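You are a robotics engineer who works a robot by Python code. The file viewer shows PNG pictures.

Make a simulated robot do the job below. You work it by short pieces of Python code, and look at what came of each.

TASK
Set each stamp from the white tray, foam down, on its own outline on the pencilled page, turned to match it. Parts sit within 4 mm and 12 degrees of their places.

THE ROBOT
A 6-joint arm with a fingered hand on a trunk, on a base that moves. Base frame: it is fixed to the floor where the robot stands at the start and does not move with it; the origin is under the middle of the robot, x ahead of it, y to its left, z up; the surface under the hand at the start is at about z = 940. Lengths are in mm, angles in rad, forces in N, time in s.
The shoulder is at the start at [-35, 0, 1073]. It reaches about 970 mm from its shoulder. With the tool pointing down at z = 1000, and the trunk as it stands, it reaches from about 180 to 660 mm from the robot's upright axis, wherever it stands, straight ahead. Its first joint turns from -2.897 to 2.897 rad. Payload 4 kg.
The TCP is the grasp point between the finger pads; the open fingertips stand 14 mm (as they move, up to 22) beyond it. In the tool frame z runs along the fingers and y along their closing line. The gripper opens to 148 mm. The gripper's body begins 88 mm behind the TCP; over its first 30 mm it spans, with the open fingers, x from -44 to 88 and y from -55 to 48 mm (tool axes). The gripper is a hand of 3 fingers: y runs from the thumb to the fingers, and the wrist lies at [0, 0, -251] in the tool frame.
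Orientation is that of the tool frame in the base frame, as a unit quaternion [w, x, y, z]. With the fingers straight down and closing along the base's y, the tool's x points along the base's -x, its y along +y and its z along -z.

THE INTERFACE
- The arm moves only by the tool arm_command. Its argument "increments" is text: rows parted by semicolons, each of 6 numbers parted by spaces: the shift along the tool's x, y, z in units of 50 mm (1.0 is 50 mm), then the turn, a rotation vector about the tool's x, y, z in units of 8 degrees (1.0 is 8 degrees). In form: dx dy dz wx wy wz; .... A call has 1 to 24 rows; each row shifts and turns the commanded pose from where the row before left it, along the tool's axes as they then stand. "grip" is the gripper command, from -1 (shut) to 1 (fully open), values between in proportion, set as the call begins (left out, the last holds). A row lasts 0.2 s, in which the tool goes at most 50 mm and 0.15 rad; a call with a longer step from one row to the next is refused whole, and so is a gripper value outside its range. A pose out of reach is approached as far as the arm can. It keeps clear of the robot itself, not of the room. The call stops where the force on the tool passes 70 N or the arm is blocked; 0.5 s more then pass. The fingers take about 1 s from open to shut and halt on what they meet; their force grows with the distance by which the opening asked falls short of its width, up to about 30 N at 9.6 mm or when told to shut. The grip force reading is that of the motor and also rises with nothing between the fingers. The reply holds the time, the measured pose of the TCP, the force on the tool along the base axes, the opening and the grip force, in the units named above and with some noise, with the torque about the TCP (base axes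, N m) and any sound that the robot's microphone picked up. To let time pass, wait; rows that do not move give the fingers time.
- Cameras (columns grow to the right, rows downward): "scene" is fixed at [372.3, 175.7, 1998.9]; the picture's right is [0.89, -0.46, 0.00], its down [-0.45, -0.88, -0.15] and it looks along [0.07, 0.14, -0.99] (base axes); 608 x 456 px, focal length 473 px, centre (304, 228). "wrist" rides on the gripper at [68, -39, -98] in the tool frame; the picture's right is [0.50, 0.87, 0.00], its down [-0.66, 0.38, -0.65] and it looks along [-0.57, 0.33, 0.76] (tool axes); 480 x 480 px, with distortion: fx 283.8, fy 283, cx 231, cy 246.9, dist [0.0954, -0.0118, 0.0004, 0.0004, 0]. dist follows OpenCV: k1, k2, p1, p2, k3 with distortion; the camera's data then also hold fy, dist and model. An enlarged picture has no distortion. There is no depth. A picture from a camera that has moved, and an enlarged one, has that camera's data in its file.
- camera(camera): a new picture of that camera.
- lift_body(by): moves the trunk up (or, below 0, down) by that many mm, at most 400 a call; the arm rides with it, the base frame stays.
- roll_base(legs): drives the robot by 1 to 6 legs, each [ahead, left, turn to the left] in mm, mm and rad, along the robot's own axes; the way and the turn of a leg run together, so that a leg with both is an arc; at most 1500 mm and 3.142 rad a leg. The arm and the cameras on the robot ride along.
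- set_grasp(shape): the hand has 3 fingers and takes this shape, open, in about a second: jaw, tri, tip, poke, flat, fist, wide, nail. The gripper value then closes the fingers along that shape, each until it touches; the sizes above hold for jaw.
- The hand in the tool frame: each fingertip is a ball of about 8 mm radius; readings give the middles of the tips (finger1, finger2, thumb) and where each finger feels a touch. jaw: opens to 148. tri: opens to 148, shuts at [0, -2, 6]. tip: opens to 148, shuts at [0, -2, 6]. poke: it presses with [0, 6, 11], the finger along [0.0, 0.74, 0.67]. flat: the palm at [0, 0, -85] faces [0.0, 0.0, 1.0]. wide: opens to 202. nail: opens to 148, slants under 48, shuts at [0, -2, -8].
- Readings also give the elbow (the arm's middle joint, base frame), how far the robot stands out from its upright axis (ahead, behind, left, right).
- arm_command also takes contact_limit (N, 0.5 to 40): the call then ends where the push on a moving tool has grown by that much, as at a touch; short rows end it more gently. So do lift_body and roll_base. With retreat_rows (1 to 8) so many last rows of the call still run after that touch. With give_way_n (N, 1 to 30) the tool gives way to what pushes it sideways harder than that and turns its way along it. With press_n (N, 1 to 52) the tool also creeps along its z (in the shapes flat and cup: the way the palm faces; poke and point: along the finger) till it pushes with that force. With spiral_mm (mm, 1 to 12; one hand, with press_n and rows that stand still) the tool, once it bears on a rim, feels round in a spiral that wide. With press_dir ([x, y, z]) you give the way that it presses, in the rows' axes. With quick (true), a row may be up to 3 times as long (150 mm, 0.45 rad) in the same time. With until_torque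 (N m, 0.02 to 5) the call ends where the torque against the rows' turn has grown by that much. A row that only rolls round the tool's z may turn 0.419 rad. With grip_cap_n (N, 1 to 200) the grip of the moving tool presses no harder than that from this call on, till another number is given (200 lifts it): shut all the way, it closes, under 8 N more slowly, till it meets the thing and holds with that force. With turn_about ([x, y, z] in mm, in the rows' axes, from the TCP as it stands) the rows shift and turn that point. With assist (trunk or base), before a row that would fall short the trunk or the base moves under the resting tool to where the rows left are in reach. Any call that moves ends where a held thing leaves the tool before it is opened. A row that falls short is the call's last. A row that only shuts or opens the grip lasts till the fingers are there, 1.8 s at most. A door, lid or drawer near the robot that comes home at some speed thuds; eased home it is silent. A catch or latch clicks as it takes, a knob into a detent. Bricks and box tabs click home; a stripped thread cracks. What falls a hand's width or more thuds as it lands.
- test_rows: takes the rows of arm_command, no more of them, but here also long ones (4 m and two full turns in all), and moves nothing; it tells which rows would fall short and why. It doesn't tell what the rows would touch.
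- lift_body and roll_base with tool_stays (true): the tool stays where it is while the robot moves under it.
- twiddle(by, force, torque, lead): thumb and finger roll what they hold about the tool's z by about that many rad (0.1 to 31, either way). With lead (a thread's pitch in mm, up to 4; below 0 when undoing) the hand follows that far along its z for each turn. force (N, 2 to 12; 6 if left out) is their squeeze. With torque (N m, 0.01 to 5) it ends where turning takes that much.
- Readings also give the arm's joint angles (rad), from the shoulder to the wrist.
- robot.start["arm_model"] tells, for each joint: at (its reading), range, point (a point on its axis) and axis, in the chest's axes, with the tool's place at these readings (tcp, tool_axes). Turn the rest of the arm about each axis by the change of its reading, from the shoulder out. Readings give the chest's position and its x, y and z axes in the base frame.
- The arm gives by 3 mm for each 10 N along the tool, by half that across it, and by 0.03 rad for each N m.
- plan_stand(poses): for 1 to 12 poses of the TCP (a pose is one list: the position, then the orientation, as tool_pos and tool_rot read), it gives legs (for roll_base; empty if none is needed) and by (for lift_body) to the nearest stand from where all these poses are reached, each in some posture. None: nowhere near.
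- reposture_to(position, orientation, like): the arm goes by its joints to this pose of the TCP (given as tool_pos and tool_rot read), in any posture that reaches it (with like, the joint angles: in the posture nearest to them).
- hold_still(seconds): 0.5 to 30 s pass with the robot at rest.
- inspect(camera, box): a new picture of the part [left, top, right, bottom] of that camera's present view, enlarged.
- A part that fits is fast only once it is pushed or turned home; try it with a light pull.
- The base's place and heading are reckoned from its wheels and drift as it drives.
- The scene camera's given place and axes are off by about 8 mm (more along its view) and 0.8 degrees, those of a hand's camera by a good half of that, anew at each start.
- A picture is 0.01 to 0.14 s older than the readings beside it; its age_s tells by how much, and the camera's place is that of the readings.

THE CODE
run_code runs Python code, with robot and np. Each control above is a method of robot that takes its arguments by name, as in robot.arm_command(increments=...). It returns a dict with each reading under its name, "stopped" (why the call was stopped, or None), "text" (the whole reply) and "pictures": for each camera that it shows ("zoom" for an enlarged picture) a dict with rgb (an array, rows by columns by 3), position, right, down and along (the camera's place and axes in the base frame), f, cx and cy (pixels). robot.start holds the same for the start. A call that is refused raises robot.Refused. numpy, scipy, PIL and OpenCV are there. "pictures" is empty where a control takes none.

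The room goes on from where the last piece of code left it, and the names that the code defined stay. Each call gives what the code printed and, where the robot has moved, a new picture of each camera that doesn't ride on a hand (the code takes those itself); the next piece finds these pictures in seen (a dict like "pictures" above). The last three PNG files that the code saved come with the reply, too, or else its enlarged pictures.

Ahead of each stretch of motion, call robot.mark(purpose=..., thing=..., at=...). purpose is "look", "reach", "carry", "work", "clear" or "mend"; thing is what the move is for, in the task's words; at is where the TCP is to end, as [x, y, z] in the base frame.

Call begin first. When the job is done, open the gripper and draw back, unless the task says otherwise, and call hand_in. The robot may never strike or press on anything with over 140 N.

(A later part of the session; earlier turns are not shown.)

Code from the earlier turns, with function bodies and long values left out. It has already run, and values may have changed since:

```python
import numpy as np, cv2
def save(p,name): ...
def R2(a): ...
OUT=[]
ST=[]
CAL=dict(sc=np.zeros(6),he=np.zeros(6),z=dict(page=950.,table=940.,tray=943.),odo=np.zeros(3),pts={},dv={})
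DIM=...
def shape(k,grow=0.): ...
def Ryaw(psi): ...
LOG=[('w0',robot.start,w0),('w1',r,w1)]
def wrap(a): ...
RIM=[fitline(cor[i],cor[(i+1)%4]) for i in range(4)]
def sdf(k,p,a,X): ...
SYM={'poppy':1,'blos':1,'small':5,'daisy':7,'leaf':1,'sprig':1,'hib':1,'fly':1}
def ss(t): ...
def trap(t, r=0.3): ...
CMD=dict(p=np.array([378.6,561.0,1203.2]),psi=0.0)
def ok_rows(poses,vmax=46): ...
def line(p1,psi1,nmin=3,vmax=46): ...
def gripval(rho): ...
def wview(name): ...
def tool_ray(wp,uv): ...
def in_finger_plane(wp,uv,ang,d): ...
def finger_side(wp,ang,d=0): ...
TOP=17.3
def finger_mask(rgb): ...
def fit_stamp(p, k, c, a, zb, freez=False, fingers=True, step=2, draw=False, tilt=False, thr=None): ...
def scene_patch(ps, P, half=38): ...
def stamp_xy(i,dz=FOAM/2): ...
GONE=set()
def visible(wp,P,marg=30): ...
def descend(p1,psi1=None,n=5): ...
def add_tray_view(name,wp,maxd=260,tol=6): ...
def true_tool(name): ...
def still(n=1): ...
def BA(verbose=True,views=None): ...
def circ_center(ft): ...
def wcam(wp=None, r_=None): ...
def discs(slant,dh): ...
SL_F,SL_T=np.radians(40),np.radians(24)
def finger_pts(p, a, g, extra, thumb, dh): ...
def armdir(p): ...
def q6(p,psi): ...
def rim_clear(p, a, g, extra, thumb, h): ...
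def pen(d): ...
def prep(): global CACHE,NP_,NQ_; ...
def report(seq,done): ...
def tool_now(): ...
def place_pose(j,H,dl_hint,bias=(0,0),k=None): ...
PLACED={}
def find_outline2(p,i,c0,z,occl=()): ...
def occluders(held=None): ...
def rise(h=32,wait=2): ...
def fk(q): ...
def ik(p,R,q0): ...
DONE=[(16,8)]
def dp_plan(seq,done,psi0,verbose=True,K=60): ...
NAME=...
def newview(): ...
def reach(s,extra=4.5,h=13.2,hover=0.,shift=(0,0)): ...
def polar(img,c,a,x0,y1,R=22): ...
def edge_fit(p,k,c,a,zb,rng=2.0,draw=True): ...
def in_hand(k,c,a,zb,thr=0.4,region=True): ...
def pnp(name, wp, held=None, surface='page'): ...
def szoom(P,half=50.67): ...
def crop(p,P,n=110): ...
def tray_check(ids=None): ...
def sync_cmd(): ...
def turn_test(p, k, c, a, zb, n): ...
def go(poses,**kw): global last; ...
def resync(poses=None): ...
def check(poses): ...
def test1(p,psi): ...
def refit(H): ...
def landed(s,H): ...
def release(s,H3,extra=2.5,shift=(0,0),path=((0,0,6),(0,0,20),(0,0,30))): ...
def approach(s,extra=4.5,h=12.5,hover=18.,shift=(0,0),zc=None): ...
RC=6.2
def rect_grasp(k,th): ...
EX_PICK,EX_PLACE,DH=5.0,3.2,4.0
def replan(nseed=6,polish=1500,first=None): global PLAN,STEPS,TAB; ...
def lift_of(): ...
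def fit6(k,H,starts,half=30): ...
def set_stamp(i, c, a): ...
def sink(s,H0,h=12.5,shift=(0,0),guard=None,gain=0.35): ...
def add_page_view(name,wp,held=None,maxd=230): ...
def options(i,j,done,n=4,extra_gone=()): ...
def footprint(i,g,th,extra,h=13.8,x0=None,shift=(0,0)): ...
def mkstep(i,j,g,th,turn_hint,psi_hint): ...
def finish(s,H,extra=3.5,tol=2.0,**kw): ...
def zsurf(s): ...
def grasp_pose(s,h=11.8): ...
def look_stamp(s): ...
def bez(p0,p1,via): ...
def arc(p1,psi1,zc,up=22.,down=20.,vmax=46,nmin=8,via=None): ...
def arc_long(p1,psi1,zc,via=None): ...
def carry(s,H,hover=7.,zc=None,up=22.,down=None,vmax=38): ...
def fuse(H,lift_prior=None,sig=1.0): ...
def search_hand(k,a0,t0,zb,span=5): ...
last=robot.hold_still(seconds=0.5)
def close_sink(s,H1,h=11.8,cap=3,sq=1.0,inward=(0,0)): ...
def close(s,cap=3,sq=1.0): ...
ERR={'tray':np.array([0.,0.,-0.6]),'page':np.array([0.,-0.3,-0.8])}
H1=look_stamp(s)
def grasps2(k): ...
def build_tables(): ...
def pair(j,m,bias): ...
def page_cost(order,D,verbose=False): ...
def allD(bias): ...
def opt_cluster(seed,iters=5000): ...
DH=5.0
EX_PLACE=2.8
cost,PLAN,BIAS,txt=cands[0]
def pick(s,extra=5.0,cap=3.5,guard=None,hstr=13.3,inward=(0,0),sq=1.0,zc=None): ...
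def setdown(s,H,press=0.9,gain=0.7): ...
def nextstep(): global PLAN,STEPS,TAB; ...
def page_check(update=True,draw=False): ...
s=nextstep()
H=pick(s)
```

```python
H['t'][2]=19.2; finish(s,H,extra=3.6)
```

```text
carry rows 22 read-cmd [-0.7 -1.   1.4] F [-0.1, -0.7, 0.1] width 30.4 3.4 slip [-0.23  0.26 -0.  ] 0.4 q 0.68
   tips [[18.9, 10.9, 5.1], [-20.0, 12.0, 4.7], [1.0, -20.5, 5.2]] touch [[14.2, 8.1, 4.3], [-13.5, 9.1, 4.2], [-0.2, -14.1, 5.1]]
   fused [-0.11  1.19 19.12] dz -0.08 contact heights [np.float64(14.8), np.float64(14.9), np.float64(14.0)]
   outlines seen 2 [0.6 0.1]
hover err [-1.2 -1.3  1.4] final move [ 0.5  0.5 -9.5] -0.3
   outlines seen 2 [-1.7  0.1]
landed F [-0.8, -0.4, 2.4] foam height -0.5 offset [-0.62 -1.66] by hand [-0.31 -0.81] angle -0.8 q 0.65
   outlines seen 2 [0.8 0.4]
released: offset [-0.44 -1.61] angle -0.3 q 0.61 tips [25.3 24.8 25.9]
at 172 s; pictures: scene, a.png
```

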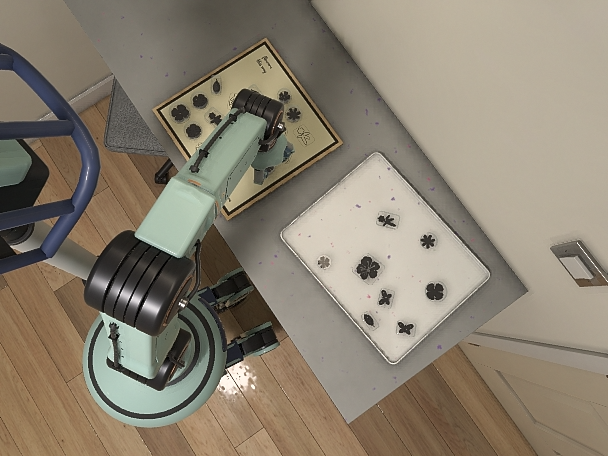

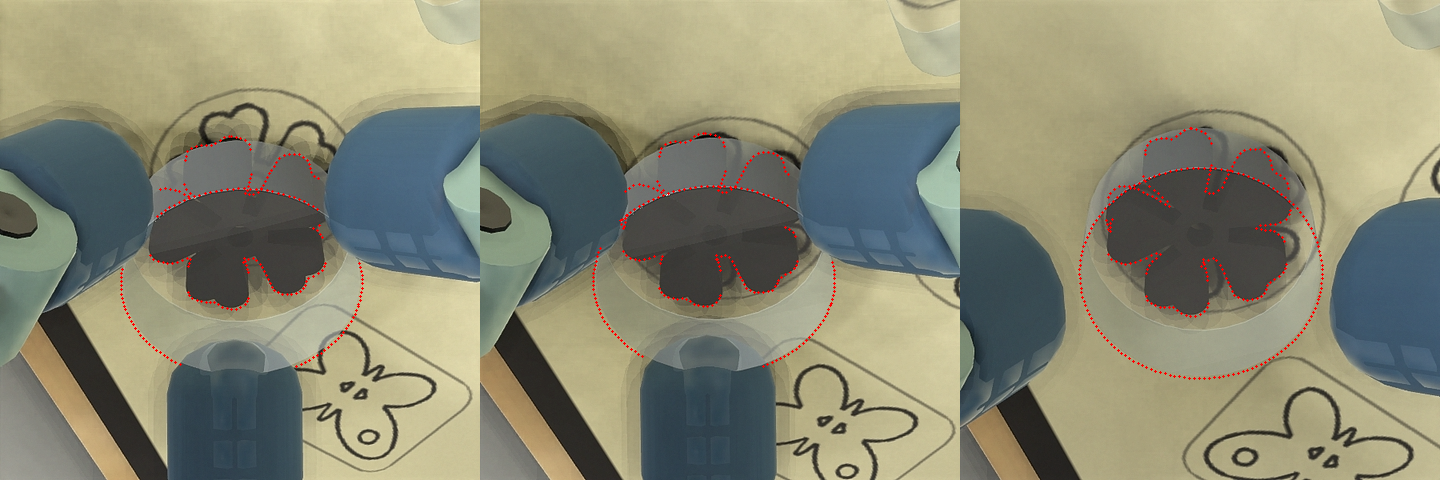

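```python
s=nextstep(); H=pick(s,hstr=12.3); print('planned in tool',(Ryaw(s['psi']).T@np.r_[-R2(ST[s['i']]['ang'])@s['g'][1],0]).round(1),'rho',s['g'][2],np.degrees(H['a']))
```

```text
NEXT 7 17 fly th 30 thumb 2 reachturn 4 psi -37 turn -101 tray 4.7 rim 17.8 page 17.5
reach rows 15 read-cmd [-1.1 -1.6  1. ] yaw 0.1 tips [31.3 30.7 31.9]
stamp minus map [ 0.23 -1.01] -0.3 in tool [-0.64 -3.78 38.64] q 0.83
hover err [-1.3 -0.8  1. ] at grasp: err [-1.7 -0.7  0.7] read-cmd [-2.2 -1.   0.7] h 13.0 F [0.2, 0.2, 0.1] None
stamp minus map [-0.07  0.35] 0.2 in tool [-0.56 -3.21 19.04] q 0.81
close move [ 1.6  1.  -1. ]
closed: t 177.5 h 11.5 width 37.6 force 3.4 F [-0.2, 0.0, -0.4] tips [[23.2, 12.8, 6.4], [-22.5, 13.9, 6.3], [0.1, -27.1, 5.6]] touch [[17.9, 9.3, 5.9], [-17.1, 8.0, 6.3], [0.4, -20.8, 5.9]]
stamp minus map [0.11 0.44] -0.9 in tool [-0.26 -5.47 17.54] q 0.82
   fused [ 0.37 -5.7  16.81] dz -0.73 contact heights [np.float64(10.9), np.float64(10.5), np.float64(10.9)]
planned in tool [ 0. -5.  0.] rho 26.234609711359102 359.0863927768348
at 178 s; pictures: scene, b.png
```

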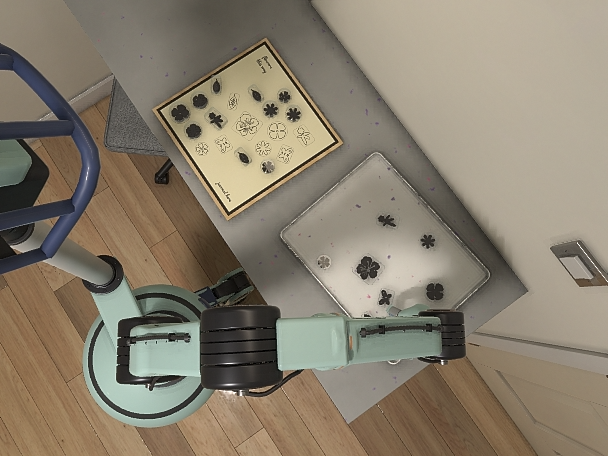

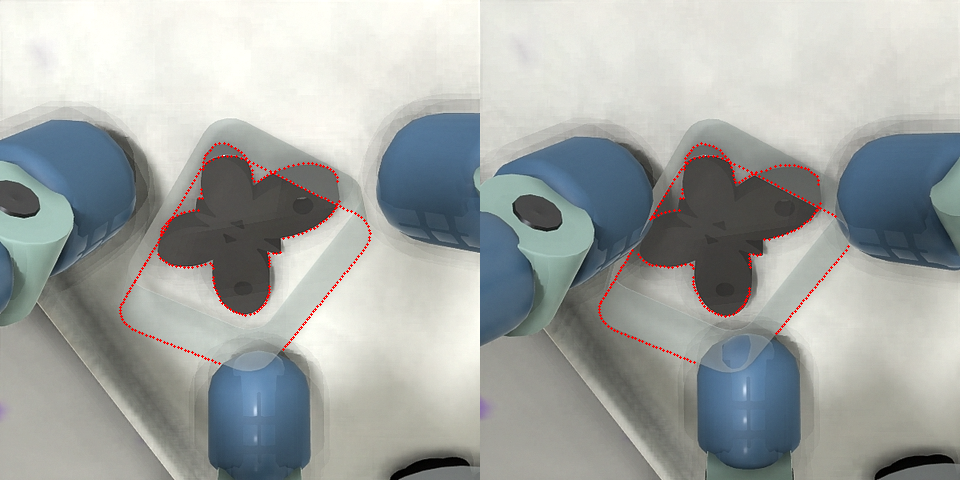

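```python
finish(s,H,extra=4.0)
```

```text
carry rows 21 read-cmd [-2.9  0.3 -0.8] F [0.3, 0.1, -0.7] width 38.7 3.8 slip [-0.53  0.3  -0.  ] 1.1 q 0.67
   tips [[23.2, 12.8, 6.4], [-22.5, 13.9, 6.3], [0.4, -26.7, 5.1]] touch [[18.0, 8.3, 5.5], [-17.9, 7.6, 5.9], [0.1, -21.7, 4.5]]
   fused [ 0.44 -5.96 15.93] dz -0.87 contact heights [np.float64(10.4), np.float64(10.0), np.float64(11.4)]
   outlines seen 3 [-1.9  0.7]
hover err [-1.  -0.4 -0.4] final move [ 0.7 -0.3 -9. ] -1.1
   outlines seen 3 [-1. -1.]
landed F [0.2, 0.3, 2.8] foam height 0.2 offset [ 0.48 -1.61] by hand [ 0.59 -1.08] angle -0.6 q 0.69
   outlines seen 3 [-1.   0.3]
released: offset [ 0.24 -1.61] angle -0.9 q 0.7 tips [29.7 29.9 30. ]
at 185 s; pictures: scene, a.png
```

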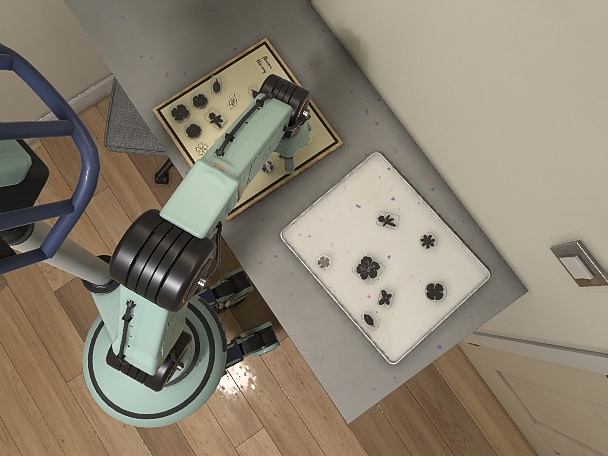

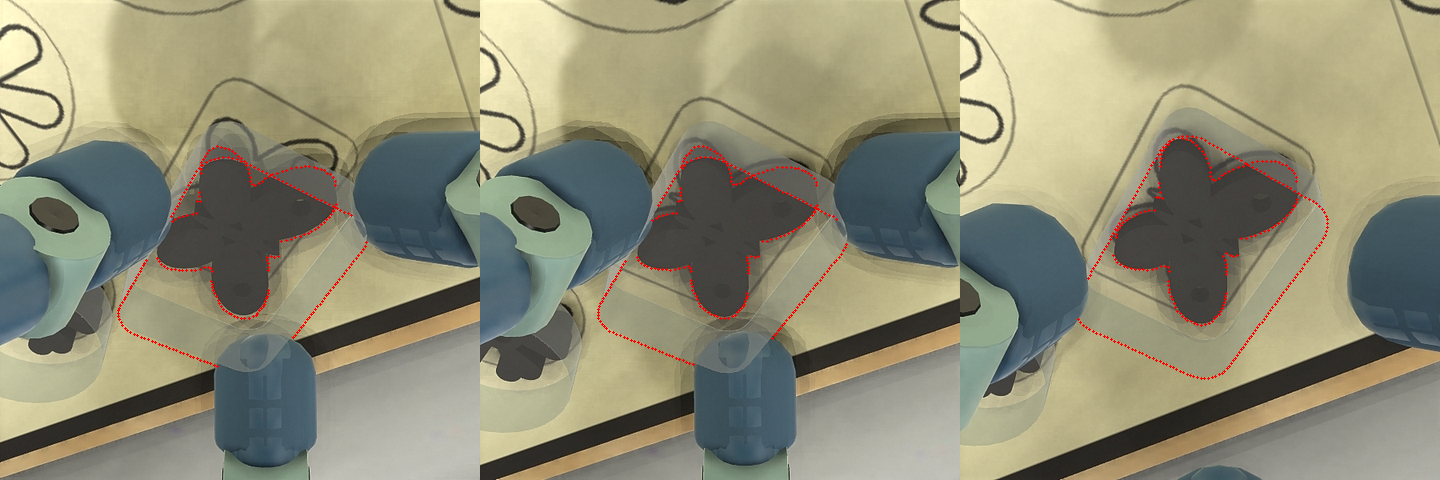

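```python
s=nextstep(); H=pick(s,hstr=12.6,cap=4); ims=page_check(); save(np.hstack([H1['im'],H['im']]),'b.png')
def clear_at(s,H,extra,bias):
    pt,psi=place_pose(s['j'],H,s['dl'],bias); out=[]; dh=TOP-(H['t'][2]-6)
    for nm,ang,sl in (('f1',150,SL_F),('f2',30,SL_F),('th',270,SL_T)):
        t=psi+np.radians(ang); s_,r_=discs(sl,dh); X=pt[:2]+(s['g'][2]+extra+s_)[:,None]*np.array([np.cos(t),np.sin(t)])
        d=[((sdf(OUT[m]['kind'],v[:2],v[2],X)-r_).min().round(1),m) for m,v in PLACED.items()]; out.append((nm,round(np.degrees(t))%360,sorted(d)[:2]))
    return [(a,b,[(float(x),m) for x,m in c]) for a,b,c in out]
for b in ((-0.9,-0.9),(0,0),(-1.2,-0.4),(-0.5,-1.2)): print(b,clear_at(s,H,2.8,np.array(b)))
```

```text
NEXT 10 13 poppy th 27 thumb 0 reachturn 37 psi -102 turn 184 tray 99.0 rim 13.2 page 0.8
reach rows 15 read-cmd [-2.2 -0.7 -1.5] yaw -0.1 tips [35.2 35.8 34.6]
stamp minus map [-1.28  1.34] -1.0 in tool [ 2.03  0.52 36.15] q 0.64
hover err [-1.2 -1.8 -1.5] at grasp: err [-0.6  0.9  0.8] read-cmd [-1.   0.3 -0.1] h 13.4 F [0.0, -0.9, -0.4] None
stamp minus map [-0.88  0.3 ] -0.1 in tool [-0.74 -0.13 19.44] q 0.79
close move [-0.3 -0.6 -1.4]
closed: t 191.0 h 13.4 width 44.3 force 4.1 F [0.7, -1.1, 2.4] tips [[25.7, 15.2, 6.1], [-25.9, 15.0, 4.6], [-0.3, -28.5, 5.2]] touch [[19.6, 12.0, 6.0], [-20.8, 13.1, 5.0], [0.1, -22.9, 5.2]]
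stamp minus map [ 0.26 -1.84] 1.2 in tool [-1.01  1.62 19.43] q 0.87
   fused [-0.67  1.09 18.71] dz -0.72 contact heights [np.float64(12.7), np.float64(13.7), np.float64(13.5)]
8:(-0.6,-0.6,0.6°,q0.90) 5:(1.1,-0.4,-2.0°,q0.89) 6:(1.3,-0.8,-1.3°,q0.86) 4:(0.5,-0.4,1.5°,q0.84) 2:(0.5,0.7,2.1°,q0.86) 14:(1.0,-1.2,-0.7°,q0.91) 1:(0.3,0.5,-2.5°,q0.83) 7:(-0.1,0.6,-0.5°,q0.87) 0:(1.1,-0.2,0.5°,q0.81) 12:(1.4,-1.2,0.9°,q0.90) 18:(-0.2,-1.5,0.7°,q0.78) 17:(0.3,-2.0,-0.6°,q0.88)
(-0.9, -0.9) [('f1', 231, [(6.8, 17), (22.5, 18)]), ('f2', 111, [(-0.1, 8), (34.1, 4)]), ('th', 351, [(1.4, 12), (34.5, 8)])]
(0, 0) [('f1', 231, [(6.9, 17), (23.8, 18)]), ('f2', 111, [(-1.3, 8), (33.1, 4)]), ('th', 351, [(0.2, 12), (34.0, 8)])]
(-1.2, -0.4) [('f1', 231, [(7.4, 17), (22.7, 18)]), ('f2', 111, [(-0.1, 8), (33.6, 4)]), ('th', 351, [(1.2, 12), (33.9, 8)])]
(-0.5, -1.2) [('f1', 231, [(6.4, 17), (22.6, 18)]), ('f2', 111, [(-0.2, 8), (34.3, 4)]), ('th', 351, [(1.5, 12), (34.9, 8)])]
at 191 s; pictures: scene, b.png
```

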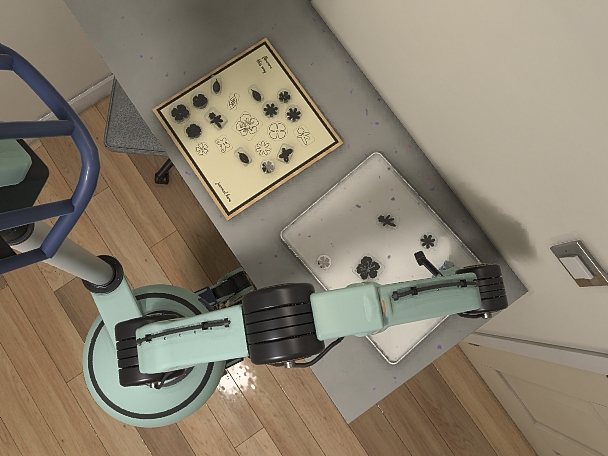

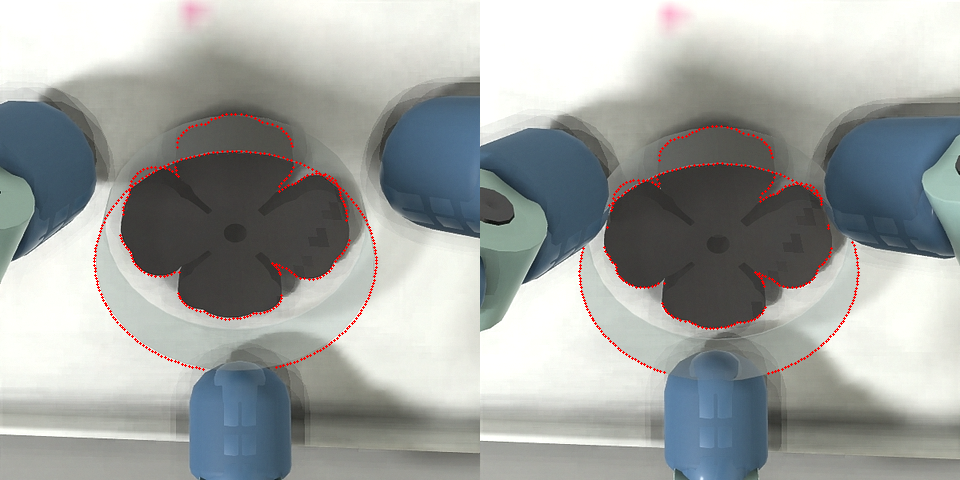

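```python
BIAS[13]=np.array([-0.9,-0.9]); H['t'][2]=19.2; H['a']-=np.radians(1.0)
pt,psi=place_pose(13,H,s['dl'],BIAS[13]); print(np.degrees(psi-CMD['psi']),q6(pt,psi))
p0,a0=CMD['p'].copy(),CMD['psi']; p1=pt+[0,0,20]-ERR['page']; zc=CAL['z']['page']+H['t'][2]+28; n=24; t=np.arange(1,n+1)
z=p0[2]+(zc-p0[2])*ss(t/3)+(p1[2]-zc)*ss((t-(n-4))/4); sx=trap((t-1.7)/(n-2.5-1.7),0.3); sa=trap((t-0.2)/(n-0.2),0.09)
poses=[(np.r_[p0[:2]+(p1[:2]-p0[:2])*u,zz],a0+(psi-a0)*v) for u,v,zz in zip(sx,sa,z)]; print(ok_rows(poses),np.diff([a for p,a in poses]).max(),check(poses))
assert np.diff([a for p,a in poses]).max()<0.1499
robot.mark(purpose='carry',thing=NAME['poppy'],at=[float(v) for v in pt])
GONE.add(s['i']); go(poses); assert last['stopped'] is None
H2=refit(H); print((H2['t']-H['t']).round(2),np.degrees(H2['a']-H['a']).round(1),H2['q'],last['fingertips'],last.get('touch')); H2=fuse(H2,0,1.0); save(H2['im'],'a.png')
```

```text
183.89719659593007 -2.3192984645500436
True 0.14429859869575123 every row is in reach
[-0.26  0.39  0.  ] 1.5 0.9179138775951691 [[25.7, 15.2, 6.1], [-25.9, 15.0, 4.6], [-0.3, -28.5, 5.2]] [[20.7, 12.0, 5.7], [-20.5, 13.7, 5.4], [-0.7, -22.1, 6.2]]
   fused [-0.56  1.37 18.8 ] dz -0.4 contact heights [np.float64(13.1), np.float64(13.4), np.float64(12.6)]
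at 196 s; pictures: scene, a.png
```

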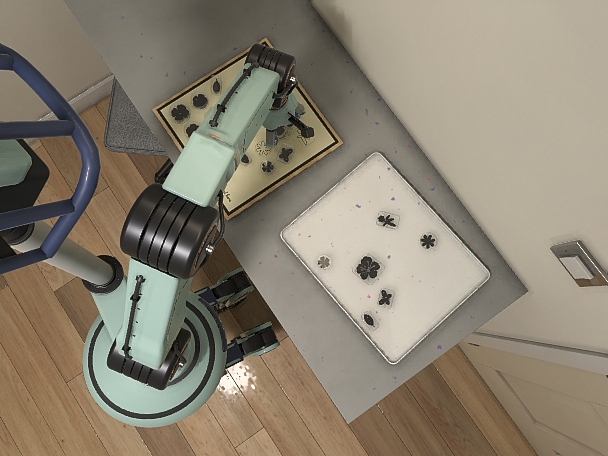

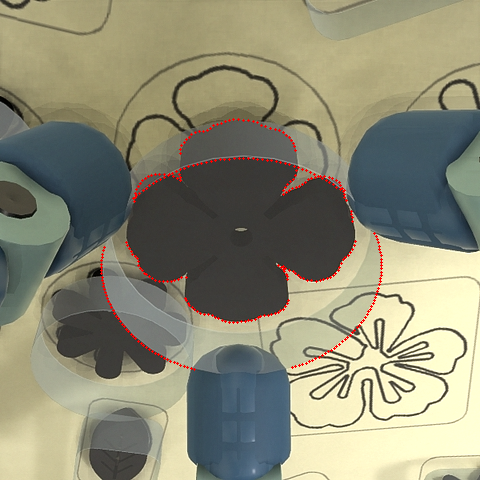

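```python
H2['a']-=np.radians(1.0)
H3=setdown(s,H2); ims=[H3['im']]
if np.linalg.norm(H3['off']-BIAS[13])<1.5 and H3['h']<1.3 and abs(H3['da'])<4:
    H4=release(s,H3,extra=2.6,shift=(-0.4,-0.5)); ims.append(H4['im'])
else: print('NOT RELEASED')
save(np.hstack(ims),'a.png')
```

```text
outlines seen 2 [0.6 1.4]
hover err [-1.1 -0.9  0.5] final move [  0.7   0.3 -21.8] -0.4
   outlines seen 2 [0.  1.6]
landed F [0.2, 0.5, 0.5] foam height 1.2 offset [-1.86 -1.67] by hand [-1.82 -1.65] angle 5.3 q 0.75
NOT RELEASED
at 198 s; pictures: scene, a.png
```

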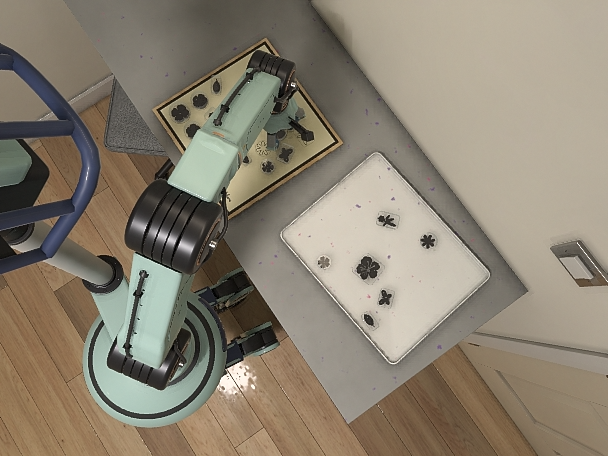

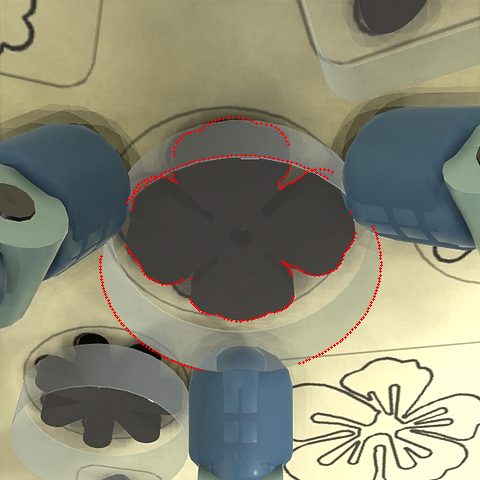

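```python
print(last['fingertips'],last.get('touch'),np.degrees(tool_now()[2]-CMD['psi']))
n,wp=newview(); tt,ps_=pnp(n,wp,H2); tp,tR,ps=tool_now(); d=tt-tp; zp=CAL['z']['page']
A=in_hand('daisy',PLACED[8][:2]-d[:2],PLACED[8][2],zp-d[2],region=False); print('daisy',A['X'][:2]+d[:2]-OUT[8]['p'],np.degrees(A['ang']-PLACED[8][2]),A['q'])
X=tp+tR@H2['t']; B=in_hand('poppy',X[:2],ps+H2['a']+0.05,X[2],region=False); print(B['t'],np.degrees(B['a']-H2['a']),np.degrees(B['ang']-OUT[13]['ang']),B['q'])
save(np.hstack([A['im'],B['im']]),'a.png')
```

```text
[[26.6, 13.9, 4.2], [-26.0, 15.7, 6.6], [-0.3, -28.5, 5.2]] [[21.0, 12.0, 5.9], [-19.7, 12.7, 6.0], [0.2, -21.8, 4.8]] 0.16247194007300014
   outlines seen 2 [0.  1.6]
daisy [-0.48765819 -0.64313424] -0.34064782062287013 0.7179353147716845
[-0.22005595  0.68015523 18.79515746] 4.565114608726451 4.785398438890826 0.6809892098745851
at 198 s; pictures: a.png
```

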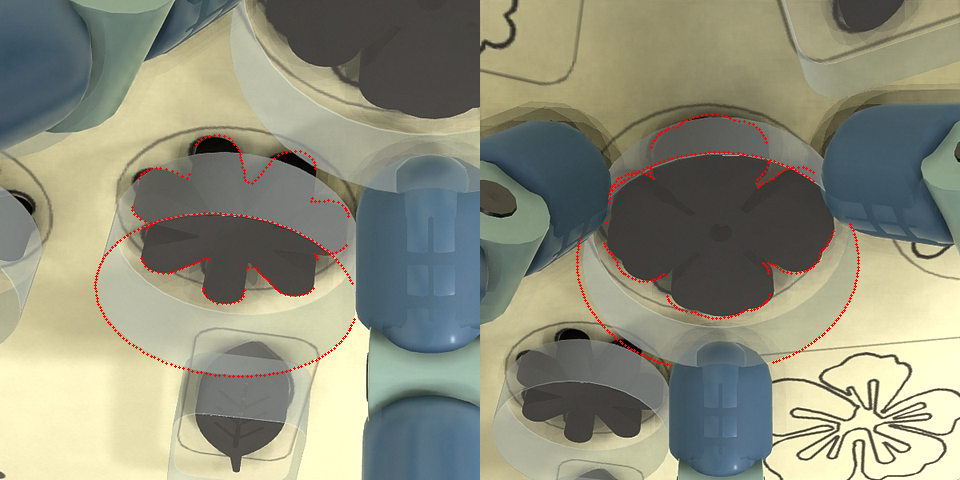

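```python
Hn=refit(H2); print(Hn['t'].round(2),np.degrees(Hn['a']-H2['a']).round(1),round(Hn['q'],2))
Hn=fuse(Hn,0,1.0)
H3=landed(s,Hn); save(np.hstack([Hn['im'],H3['im']]),'a.png')
print(last['touch'],last['fingertips'],last['width'],last['grasp_force'])
print(clear_at(s,Hn,2.6,BIAS[13]))
```

```text
[-0.25  0.66 18.8 ] 3.9 0.67
   fused [ 0.08  0.83 18.57] dz -0.22 contact heights [np.float64(12.7), np.float64(12.6), np.float64(13.8)]
   outlines seen 2 [0.  1.6]
landed F [0.2, 0.5, 0.5] foam height 1.4 offset [-1.93 -1.4 ] by hand [-1.38 -2.37] angle 5.5 q 0.78
[[21.0, 12.0, 5.9], [-19.7, 12.7, 6.0], [0.2, -21.8, 4.8]] [[26.6, 13.9, 4.2], [-26.0, 15.7, 6.6], [-0.3, -28.5, 5.2]] 43.5 4.5
[('f1', 227, [(9.7, 17), (23.0, 18)]), ('f2', 107, [(-2.5, 8), (32.4, 4)]), ('th', 347, [(2.9, 12), (34.4, 17)])]
at 198 s; pictures: a.png
```

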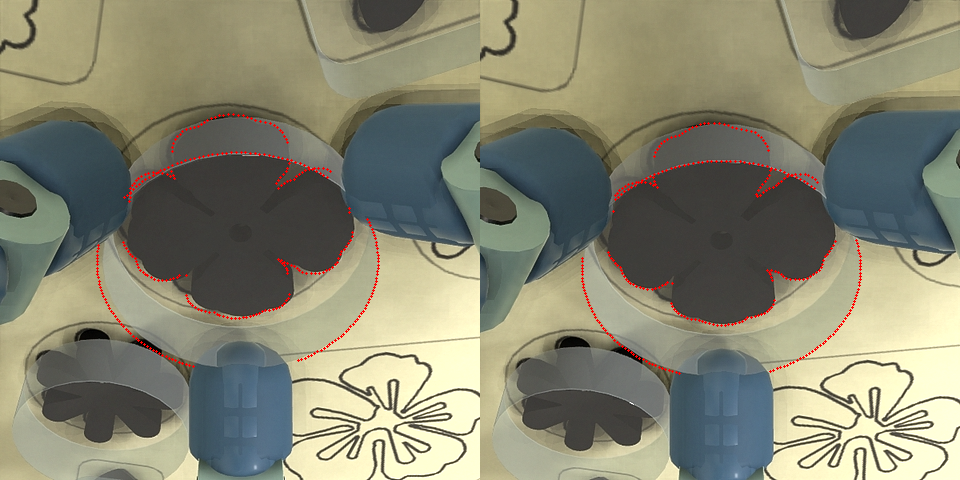

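```python
H2=Hn
robot.mark(purpose='carry',thing=NAME['poppy'],at=[float(v) for v in CMD['p']+[0.8,0.4,-1.6]])
p0=CMD['p'].copy(); a0=CMD['psi']
go([(p0+[0.6,0.3,-0.7],a0-np.radians(0.7)),(p0+[0.8,0.4,-1.7],a0-np.radians(1.0))],contact_limit=9)
H3=landed(s,H2); save(H3['im'],'a.png'); print(last['touch'],last['fingertips'])
```

```text
outlines seen 2 [-0.8  0.8]
landed F [-2.0, 0.8, 4.0] foam height 0.2 offset [-1.28 -0.41] by hand [-0.54 -1.62] angle 4.1 q 0.73
[[19.2, 11.5, 5.2], [-21.1, 13.8, 4.9], [-0.5, -20.4, 4.9]] [[24.8, 13.8, 4.6], [-26.0, 16.4, 5.1], [-0.1, -26.3, 5.2]]
at 198 s; pictures: scene, a.png
```

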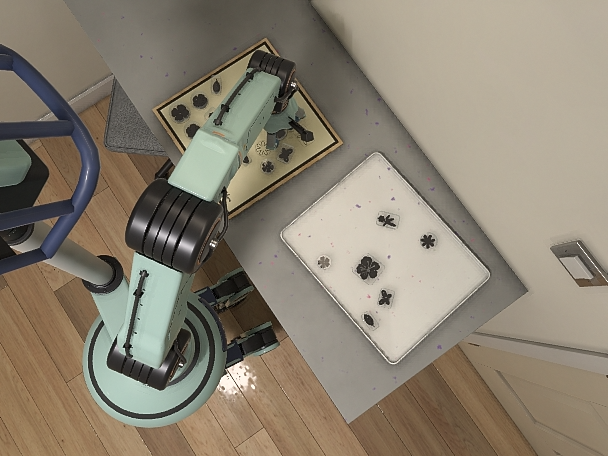

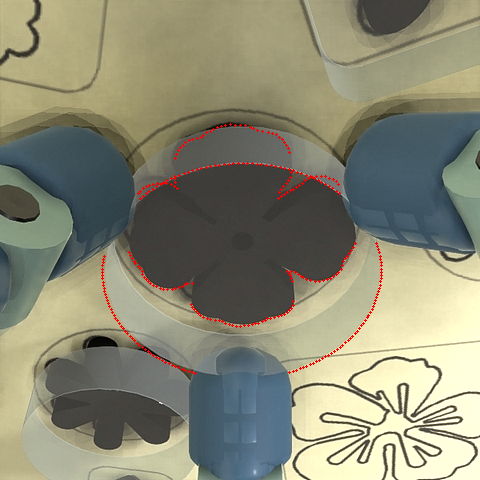

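```python
H4=release(s,H3,extra=2.6,shift=(-0.3,-0.4)); save(H4['im'],'a.png')
s=nextstep()
```

```text
outlines seen 2 [-0.1  0.9]
released: offset [-1.32 -1.63] angle 3.8 q 0.71 tips [32.5 32.7 33.4]
NEXT 3 3 leaf th 185 thumb 2 reachturn -98 psi -18 turn 133 tray 5.5 rim -1.5 page 2.2
at 201 s; pictures: scene, a.png
```

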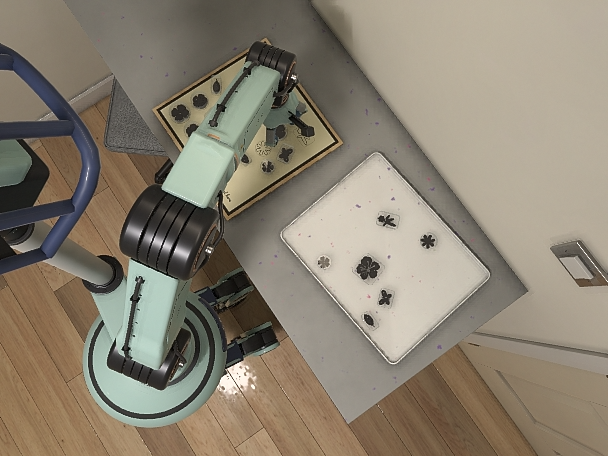

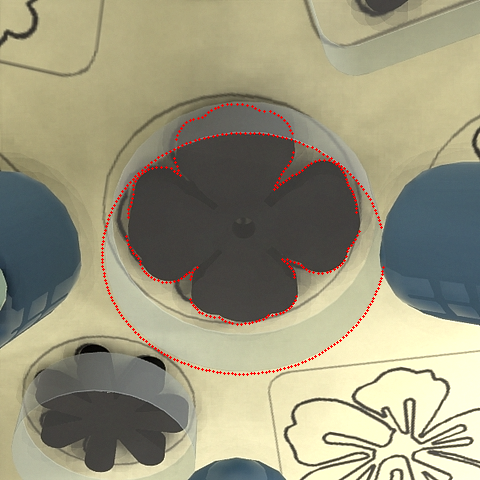

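```python
print(s, ST[3]['p'],np.degrees(ST[3]['ang']),OUT[3]['p'],np.degrees(OUT[3]['ang']))
op=options(3,3,DONE,n=10)
tray_check()
print(shape('leaf').min(0),shape('leaf').max(0))
```

```text
{'i': 3, 'j': 3, 'g': (np.float64(3.2288591161895095), array([4.63063305, 3.52786452]), np.float64(21.91402252546241)), 'dl': np.float64(2.3268344730229087), 'th': 2, 'psi': np.float64(-0.3087765240973097), 'dp': np.float64(5.453472477687521), 'dq': np.float64(2.1955169652096522), 'rim': np.float64(-1.5274998790763288), 'c': np.float64(37.775901041493405), 'turn': np.float64(-1.7092155272722998)} [487.74703216  73.6593925 ] 187.30840835650469 [446.07456862 661.16760702] -39.37379671373564
3 3 b 32 th 185 thumb 2 psi -18 turn 133 tray 5.5 rim -1.5 page 2.2 cost 37.8
3 3 b 30 th 185 thumb 0 psi -258 turn 133 tray 8.6 rim -2.3 page 1.4 cost 40.3
3 3 b 31 th 185 thumb 1 psi -138 turn 133 tray 5.5 rim -2.3 page 1.4 cost 46.4
3 3 b 8 th 115 thumb 2 psi -88 turn 133 tray 2.5 rim -4.6 page 3.2 cost 49.9
3 3 b 26 th 175 thumb 2 psi -28 turn 133 tray 4.8 rim -4.5 page 2.8 cost 56.4
3 3 b 10 th 120 thumb 1 psi -203 turn 133 tray 6.1 rim -5.5 page 3.1 cost 57.9
3 3 b 29 th 180 thumb 2 psi -23 turn 133 tray 5.1 rim -4.0 page 1.0 cost 59.4
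3 3 b 1 th 90 thumb 1 psi -233 turn 133 tray 4.5 rim -4.2 page 10.0 cost 61.7
3 3 b 33 th 205 thumb 0 psi -238 turn 133 tray 5.5 rim -3.7 page 8.4 cost 62.6
3 3 b 34 th 205 thumb 1 psi -118 turn 133 tray 1.6 rim -2.8 page 7.7 cost 63.3
[(3, [-0.1, 0.0], 0.3, 0.07), (5, [-0.1, -0.0], -0.1, 0.09), (6, [-0.1, 0.0], 0.1, 0.08), (8, [-0.0, 0.0], -0.0, 0.1), (14, [0.3, 0.1], 0.2, 0.17), (18, [-0.1, -0.0], 0.0, 0.12)]
[-11.  -20.5] [11.  20.5]
at 201 s; pictures: 1050_zoom.png, 1051_zoom.png, 1052_zoom.png
```

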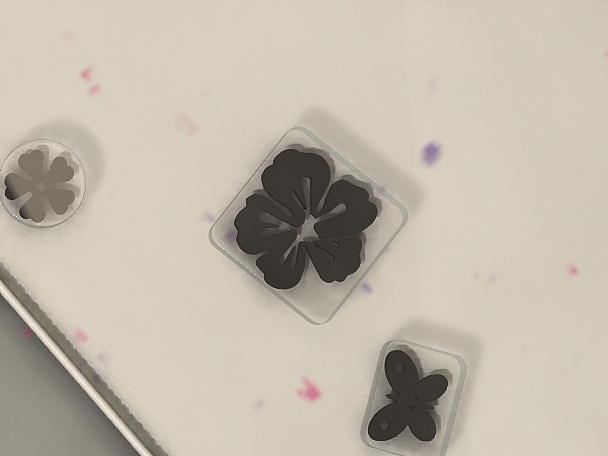

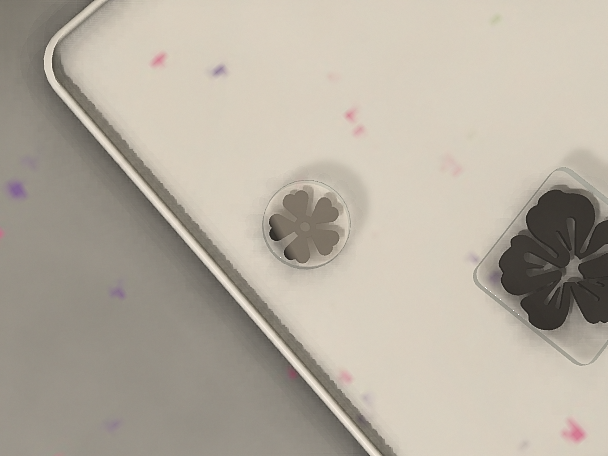

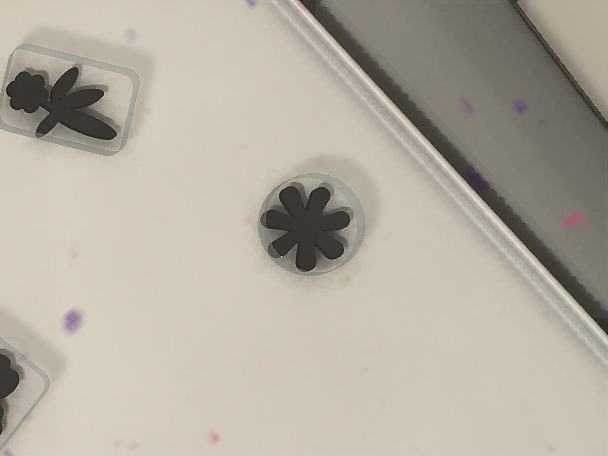

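```python
print(RC,DIM,np.degrees(SL_F),np.degrees(SL_T))
for t in np.arange(170,200,2.5):
    g,dev,X=rect_grasp('leaf',np.radians(t)); st=ST[3]
    print(t,g[1].round(1),round(g[2],2),dev.round(0),'rim',[round(rim_clear(st['p'],st['ang'],g,e,2,h),1) for e,h in ((0,12),(0,13),(5,16.5),(5,15))])
```

```text
6.2 {'poppy': (23.5,), 'blos': (20.0,), 'small': (16.0,), 'daisy': (18.5,), 'leaf': (11.0, 20.5, 5.1), 'sprig': (16.0, 24.1, 5.1), 'hib': (27.1, 27.1, 5.1), 'fly': (20.1, 15.0, 5.1)} 40.0 24.000000000000004
170.0 [ 3.6 -5.7] 21.14 [10.  6. 50.] rim [-3.5, -2.6, 20.0, -3.1]
172.5 [ 4.1 -4.8] 21.5 [ 7. 12. 52.] rim [-3.7, -2.7, 20.0, -3.1]
175.0 [ 4.6 -3.5] 21.91 [ 5. 20. 55.] rim [-3.9, -2.9, 20.0, -3.1]
177.5 [ 5.1 -1.7] 22.31 [ 2. 30. 49.] rim [-4.0, -3.1, 20.0, -3.1]
180.0 [5.2 0. ] 22.44 [ 0. 39. 39.] rim [-3.6, -2.7, 20.0, -2.5]
182.5 [5.1 1.7] 22.31 [ 2. 49. 30.] rim [-2.8, -1.8, 20.0, -1.5]
185.0 [4.6 3.5] 21.91 [ 5. 55. 20.] rim [-1.4, -0.5, 20.0, 0.0]
187.5 [4.1 4.8] 21.5 [ 7. 52. 12.] rim [-1.3, -0.5, 20.0, -0.4]
190.0 [3.6 5.7] 21.14 [10. 50.  6.] rim [-1.6, -0.7, 20.0, -0.8]
192.5 [3.1 6.3] 20.82 [12. 47.  1.] rim [-1.8, -1.0, 20.0, -1.2]
195.0 [2.7 6.6] 20.56 [15. 45.  4.] rim [-2.0, -1.1, 20.0, -1.6]
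197.5 [2.2 6.8] 20.34 [17. 42.  9.] rim [-2.2, -1.3, 20.0, -1.9]
at 201 s; pictures: none, as the robot has not moved
```

```python
st=ST[3]
def evalg(i,j,tdeg,th,turn,ex_pick=3.8,ex_place=2.8,bias=None,hs=((0,12),(0,13),(4,16.5),(4,15))):
    st=ST[i]; k=st['kind']; g=rect_grasp(k,np.radians(tdeg))[0] if len(DIM[k])>1 else (np.radians(tdeg),np.zeros(2),DIM[k][0]+RC)
    psi=st['ang']+g[0]+th*2*np.pi/3-1.5*np.pi
    X,Rr=finger_pts(st['p'],st['ang'],g,ex_pick,th,DH)
    dp=sorted((round(float((sdf(t['kind'],t['p'],t['ang'],X)-Rr).min()),1),m) for m,t in enumerate(ST) if m!=i and m not in GONE)[:1]
    b=BIAS.get(j,0) if bias is None else np.array(bias)
    X,Rr=finger_pts(OUT[j]['p']+b,st['ang']+np.radians(turn),g,ex_place,th,DH)
    dq=sorted((round(float((sdf(OUT[m]['kind'],v[:2],v[2],X)-Rr).min()),1),m) for m,v in PLACED.items())[:3]
    print(tdeg,'thumb',th,'psi',round(np.degrees(wrap(psi))),'rim',[round(rim_clear(st['p'],st['ang'],g,e,th,h),1) for e,h in hs],'tray',dp,'page',dq); return g
turn=np.degrees(s['dl'])
for t,th in ((120,2),(120,1),(120,0),(180,0),(180,2),(180,1),(181.5,2)): evalg(3,3,t,th,turn)
print(DH,EX_PICK,EX_PLACE)
```

```text
120 thumb 2 psi -83 rim [-2.6, -1.7, 20.0, -2.5] tray [(5.8, 6)] page [(-1.2, 6), (4.2, 2), (15.2, 4)]
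120 thumb 1 psi 157 rim [-3.5, -2.6, 20.0, -3.9] tray [(6.1, 6)] page [(2.9, 6), (4.2, 2), (12.9, 4)]
120 thumb 0 psi 37 rim [-3.5, -2.6, 20.0, -3.9] tray [(5.8, 6)] page [(-1.2, 6), (5.1, 2), (12.9, 4)]
180 thumb 0 psi 97 rim [-4.3, -3.4, 20.0, -3.1] tray [(8.0, 6)] page [(-1.9, 4), (4.9, 2), (21.7, 6)]
180 thumb 2 psi -23 rim [-3.6, -2.7, 20.0, -1.9] tray [(5.1, 6)] page [(0.7, 4), (2.7, 2), (20.8, 1)]
180 thumb 1 psi -143 rim [-4.3, -3.4, 20.0, -3.1] tray [(5.1, 6)] page [(-1.9, 4), (2.7, 2), (20.8, 1)]
181.5 thumb 2 psi -21 rim [-3.2, -2.2, 20.0, -1.4] tray [(5.2, 6)] page [(0.9, 4), (2.5, 2), (20.9, 1)]
5.0 5.0 2.8
at 201 s; pictures: none, as the robot has not moved
```

```python
g=rect_grasp('leaf',np.radians(180))[0]
s=mkstep(3,3,g,2,133,-23)
best=[]
for bx in np.arange(-1.2,1.21,.2):
    for by in np.arange(-1.2,1.21,.2):
        if np.hypot(bx,by)>1.15: continue
        X,Rr=finger_pts(OUT[3]['p']+[bx,by],ST[3]['ang']+s['dl'],g,2.8,2,DH)
        best.append((min(float((sdf(OUT[m]['kind'],v[:2],v[2],X)-Rr).min()) for m,v in PLACED.items()),bx,by))
b=max(best); print(b); BIAS[3]=np.array(b[1:])
H0=approach(s,extra=5.0,h=16.6,hover=14.4)
save(H0['im'],'a.png')
ims=page_check()
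```

```text
step 3 3 psi -23.0 turn 133.0 q6 -1.57 -2.59
(2.139092922401158, np.float64(-1.0), np.float64(0.3999999999999997))
reach rows 18 read-cmd [-0.7  1.2 -0.2] yaw 0.1 tips [27.1 27.7 27.7]
stamp minus map [-0.39  1.31] 0.8 in tool [-4.7   2.64 37.46] q 0.86
8:(-0.6,-0.6,0.6°,q0.90) 5:(1.1,-0.4,-2.0°,q0.89) 6:(1.3,-0.8,-1.3°,q0.87) 4:(0.5,-0.4,1.5°,q0.85) 2:(0.5,0.7,2.1°,q0.86) 14:(0.9,-1.0,-0.8°,q0.91) 1:(0.3,0.4,-2.5°,q0.83) 7:(-0.1,0.6,-0.5°,q0.87) 0:(1.1,-0.2,0.6°,q0.81) 12:(1.4,-1.2,1.1°,q0.90) 18:(-0.2,-1.4,-0.3°,q0.78) 17:(0.4,-2.0,-0.6°,q0.88) 13:(-1.7,-1.9,4.4°,q0.90)
at 205 s; pictures: scene, a.png
```

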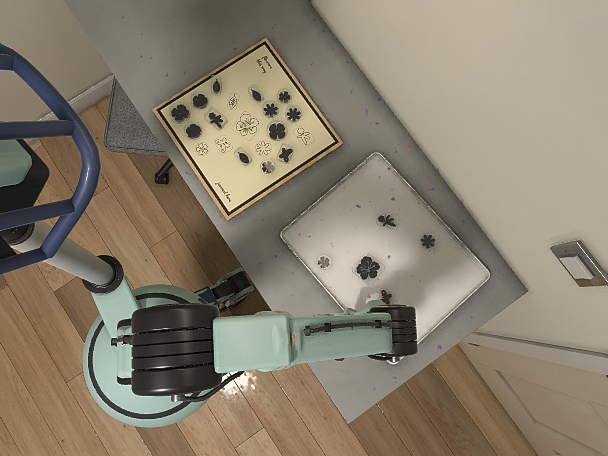

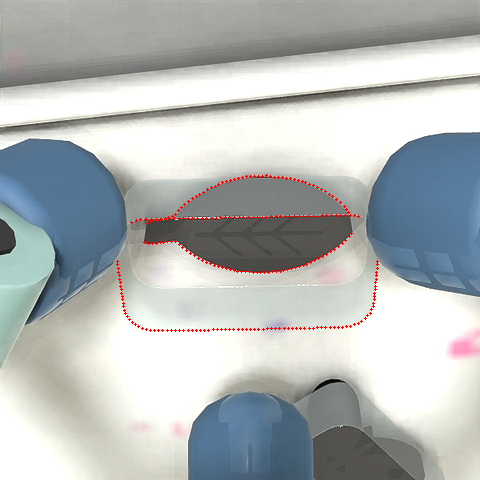

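```python
inw=RIM[3][1]
e=sink(s,H0,h=16.2,shift=inw*0.8,guard=8); H1=look_stamp(s); save(H1['im'],'a.png')
tp,tR,ps=tool_now(); print(tp.round(1), (H1['X'][:2]+R2(H1['ang'])@s['g'][1]).round(1))
```

```text
hover err [-0.3  0.2 -0.2] at grasp: err [-0.2  0.7  0.9] read-cmd [-0.3  0.8  0.5] h 17.1 F [-0.8, -0.9, -0.3] [None, None, [5.6, -30.0, 14.6]]
stamp minus map [-0.63  1.03] 0.8 in tool [-3.38  2.18 23.15] q 0.83
[483.1  73.9 967.5] [481.9  74. ]
at 206 s; pictures: scene, a.png
```

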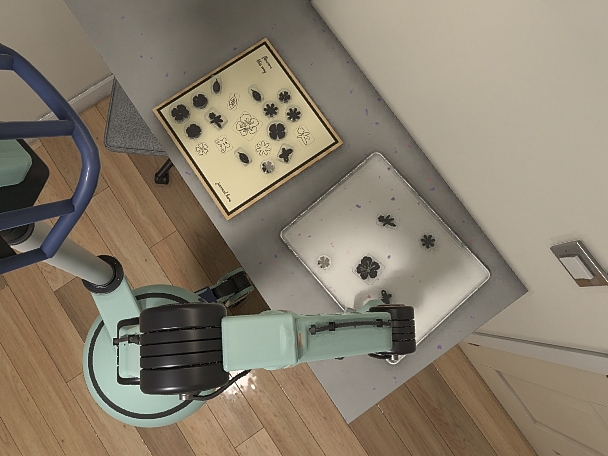

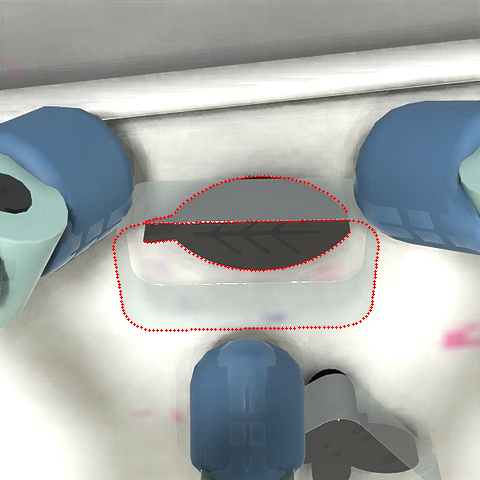

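```python
p0=CMD['p'].copy(); a0=CMD['psi']; u=np.r_[inw,0]
poses=[(p0+u*a+[0,0,dz],a0) for a,dz in ((1.6,-0.1),(3.1,-1.2),(4.1,-3.0),(4.3,-4.6),(4.3,-4.6))]
go(poses,grip=gripval(s['g'][2]+1.4),grip_cap_n=3.5,contact_limit=6)
tp,tR,ps=tool_now(); print('h',round(tp[2]-6-zsurf(s),1),'F',last['ft_force'],'tips',last['fingertips'],'touch',last.get('touch'))
st=ST[3]; c_=H1['X'][:2]+inw*3.5
Hq=in_hand('leaf',c_,H1['ang'],zsurf(s)); print((Hq['X'][:2]-H1['X'][:2]).round(1),np.degrees(Hq['ang']-H1['ang']).round(1),Hq['t'].round(2),Hq['q'], 'grasp centre - tool',(Hq['X'][:2]+R2(Hq['ang'])@s['g'][1]-tp[:2]).round(1))
save(Hq['im'],'a.png')
```

```text
h 14.0 F [0.1, 0.5, 2.0] tips [[19.3, 9.9, 5.2], [-19.7, 10.6, 5.7], [-0.5, -22.8, 5.0]] touch [[12.6, 9.8, 5.3], [-14.2, 7.8, 5.7], [-4.6, -18.2, 5.1]]
[ 4.9 -1.5] 2.2 [-6.47  1.09 20.05] 0.8451697575408152 grasp centre - tool [ 1.3 -2.3]
at 207 s; pictures: scene, a.png
```

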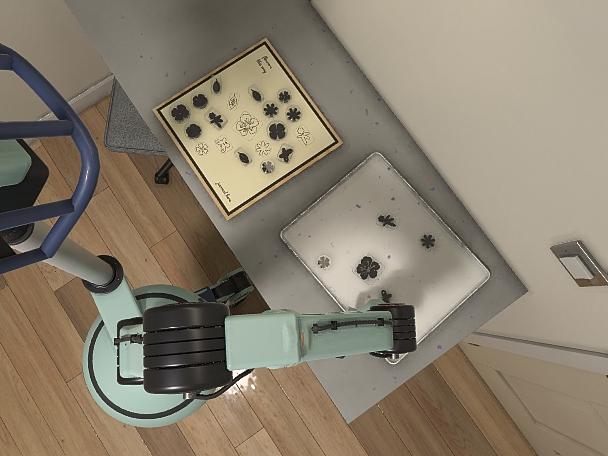

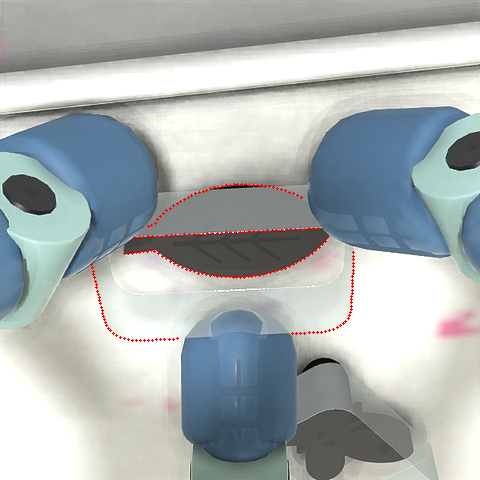

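```python
print(last['text']); 
for n,l,w in LOG[-40:]:
    print(n,round(l['time_s'],1),l['width'],l['grasp_force'],np.linalg.norm(np.array(l['fingertips'])[:,:2],axis=1).round(1),[None if t is None else t[2] for t in (l.get('touch') or [])])
```

```text
time_s: 207.2
tool_pos: [485.6, 74.6, 964.4]
tool_rot: [0.001, 0.196, 0.981, 0.002]
ft_force: [0.1, 0.5, 2.0]
ft_torque: [-0.01, 0.0, -0.03]
width: 32.6
grasp_force: 2.9
shape: jaw
fingertips: [[19.3, 9.9, 5.2], [-19.7, 10.6, 5.7], [-0.5, -22.8, 5.0]]
touch: [[12.6, 9.8, 5.3], [-14.2, 7.8, 5.7], [-4.6, -18.2, 5.1]]
joint angles: [0.396, 0.161, 0.0, 1.983, 0.091, 0.843, -1.632]
elbow: [232.7, 195.5, 1414.2]
joints allow a turn about the tool's z of: [4.538, -1.396]
trunk travel left (down, up): [-225.0, 92.0]
robot x, y, heading: [114.0, 232.1, 0.003]
stands out: [437.0, 302.0, 353.0, 260.0]
chest position: [50.2, 231.9, 1077.6]
chest axes: [[0.9857, -0.002, -0.1685], [0.002, 1.0, -0.0001], [0.1685, -0.0003, 0.9857]]
w14 40.5 32.0 11.8 [18.3 20.2 15.6] [4.6, 4.3, 1.8]
w15 41.1 32.2 12.3 [18.7 20.2 15.6] [4.3, 3.8, 2.2]
w16 43.1 44.7 0.0 [31.3 29.8 31.6] []
w17 51.2 24.0 5.2 [18.  15.5 14.9] [4.0, 4.4, None]
w18 62.5 25.7 5.9 [18.9 19.2 19.6] [5.1, 5.7, 4.9]
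w19 63.4 25.7 5.1 [18.9 19.2 19.6] [5.8, 5.6, 4.9]
w20 65.3 34.3 0.1 [24.2 24.8 23.8] []
w21 73.7 19.3 6.8 [ 9.4 10.3 13.9] []
w22 86.5 28.1 2.8 [18.9 19.1 21.1] [5.1, 5.6, 4.5]
w23 87.5 28.0 2.8 [20.2 19.1 21.1] [5.4, 5.9, 4.6]
w24 89.5 34.3 0.0 [24.2 25.2 24.9] []
w25 99.1 22.6 3.3 [14.5 19.5 18.8] [None, 6.1, 5.7]
w26 100.1 22.6 2.9 [14.5 19.5 18.8] [None, 6.1, 6.1]
w27 100.1 22.6 2.9 [14.5 19.5 18.8] [None, 6.1, 6.1]
w28 100.9 22.6 2.7 [14.5 19.5 18.8] [None, 5.7, 5.9]
w29 103.0 32.8 0.0 [24.  24.9 24.6] []
w30 114.1 35.9 3.5 [26.8 27.1 25.5] [6.0, 6.0, 6.9]
w31 115.5 37.3 3.8 [27.3 27.1 25.3] [5.0, 6.4, 4.7]
w32 117.4 44.0 0.0 [29.9 29.7 30.3] []
w33 126.1 29.2 3.2 [22.1 22.9 21.4] [6.6, 6.4, 6.2]
w34 127.2 29.3 3.4 [22.1 22.7 21.4] [4.9, 5.0, 6.1]
w35 129.0 37.5 0.0 [25.3 26.7 26.4] []
w36 140.2 44.1 4.4 [30.2 29.2 29.2] [5.2, 4.6, 6.2]
w37 141.1 44.1 4.4 [29.8 29.2 29.2] [5.1, 4.2, 5.9]
w38 143.0 51.2 0.1 [32.  31.8 33.1] []
w39 154.2 34.8 3.3 [24.  25.1 24.3] [5.0, 5.7, 6.5]
w40 155.2 34.8 3.6 [24.  25.1 24.3] [5.3, 5.4, 5.9]
w41 157.1 40.4 0.1 [26.5 27.  28.3] []
w42 168.9 30.4 3.4 [21.8 23.3 20.5] [4.3, 4.2, 5.1]
w43 169.9 31.1 3.9 [21.8 21.9 21.4] [4.6, 4.5, 5.0]
w44 171.8 34.5 0.1 [25.3 24.8 25.9] []
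w45 182.0 38.7 3.8 [26.5 26.4 26.7] [5.5, 5.9, 4.5]
w46 182.9 38.8 3.6 [26.5 25.6 26.7] [6.2, 6.1, 5.0]
w47 184.7 43.5 0.0 [29.7 29.9 30. ] []
w48 196.3 44.2 4.4 [29.9 29.9 28.5] [5.7, 5.4, 6.2]
w49 197.8 43.5 4.5 [30.  30.4 28.5] [5.9, 6.0, 4.8]
w50 197.8 43.5 4.5 [30.  30.4 28.5] [5.9, 6.0, 4.8]
w51 197.8 43.5 4.5 [30.  30.4 28.5] [5.9, 6.0, 4.8]
w52 198.5 43.8 4.5 [28.4 30.7 26.3] [5.2, 4.9, 4.9]
w53 200.8 50.2 0.1 [32.5 32.7 33.4] []
at 207 s; pictures: none, as the robot has not moved
```

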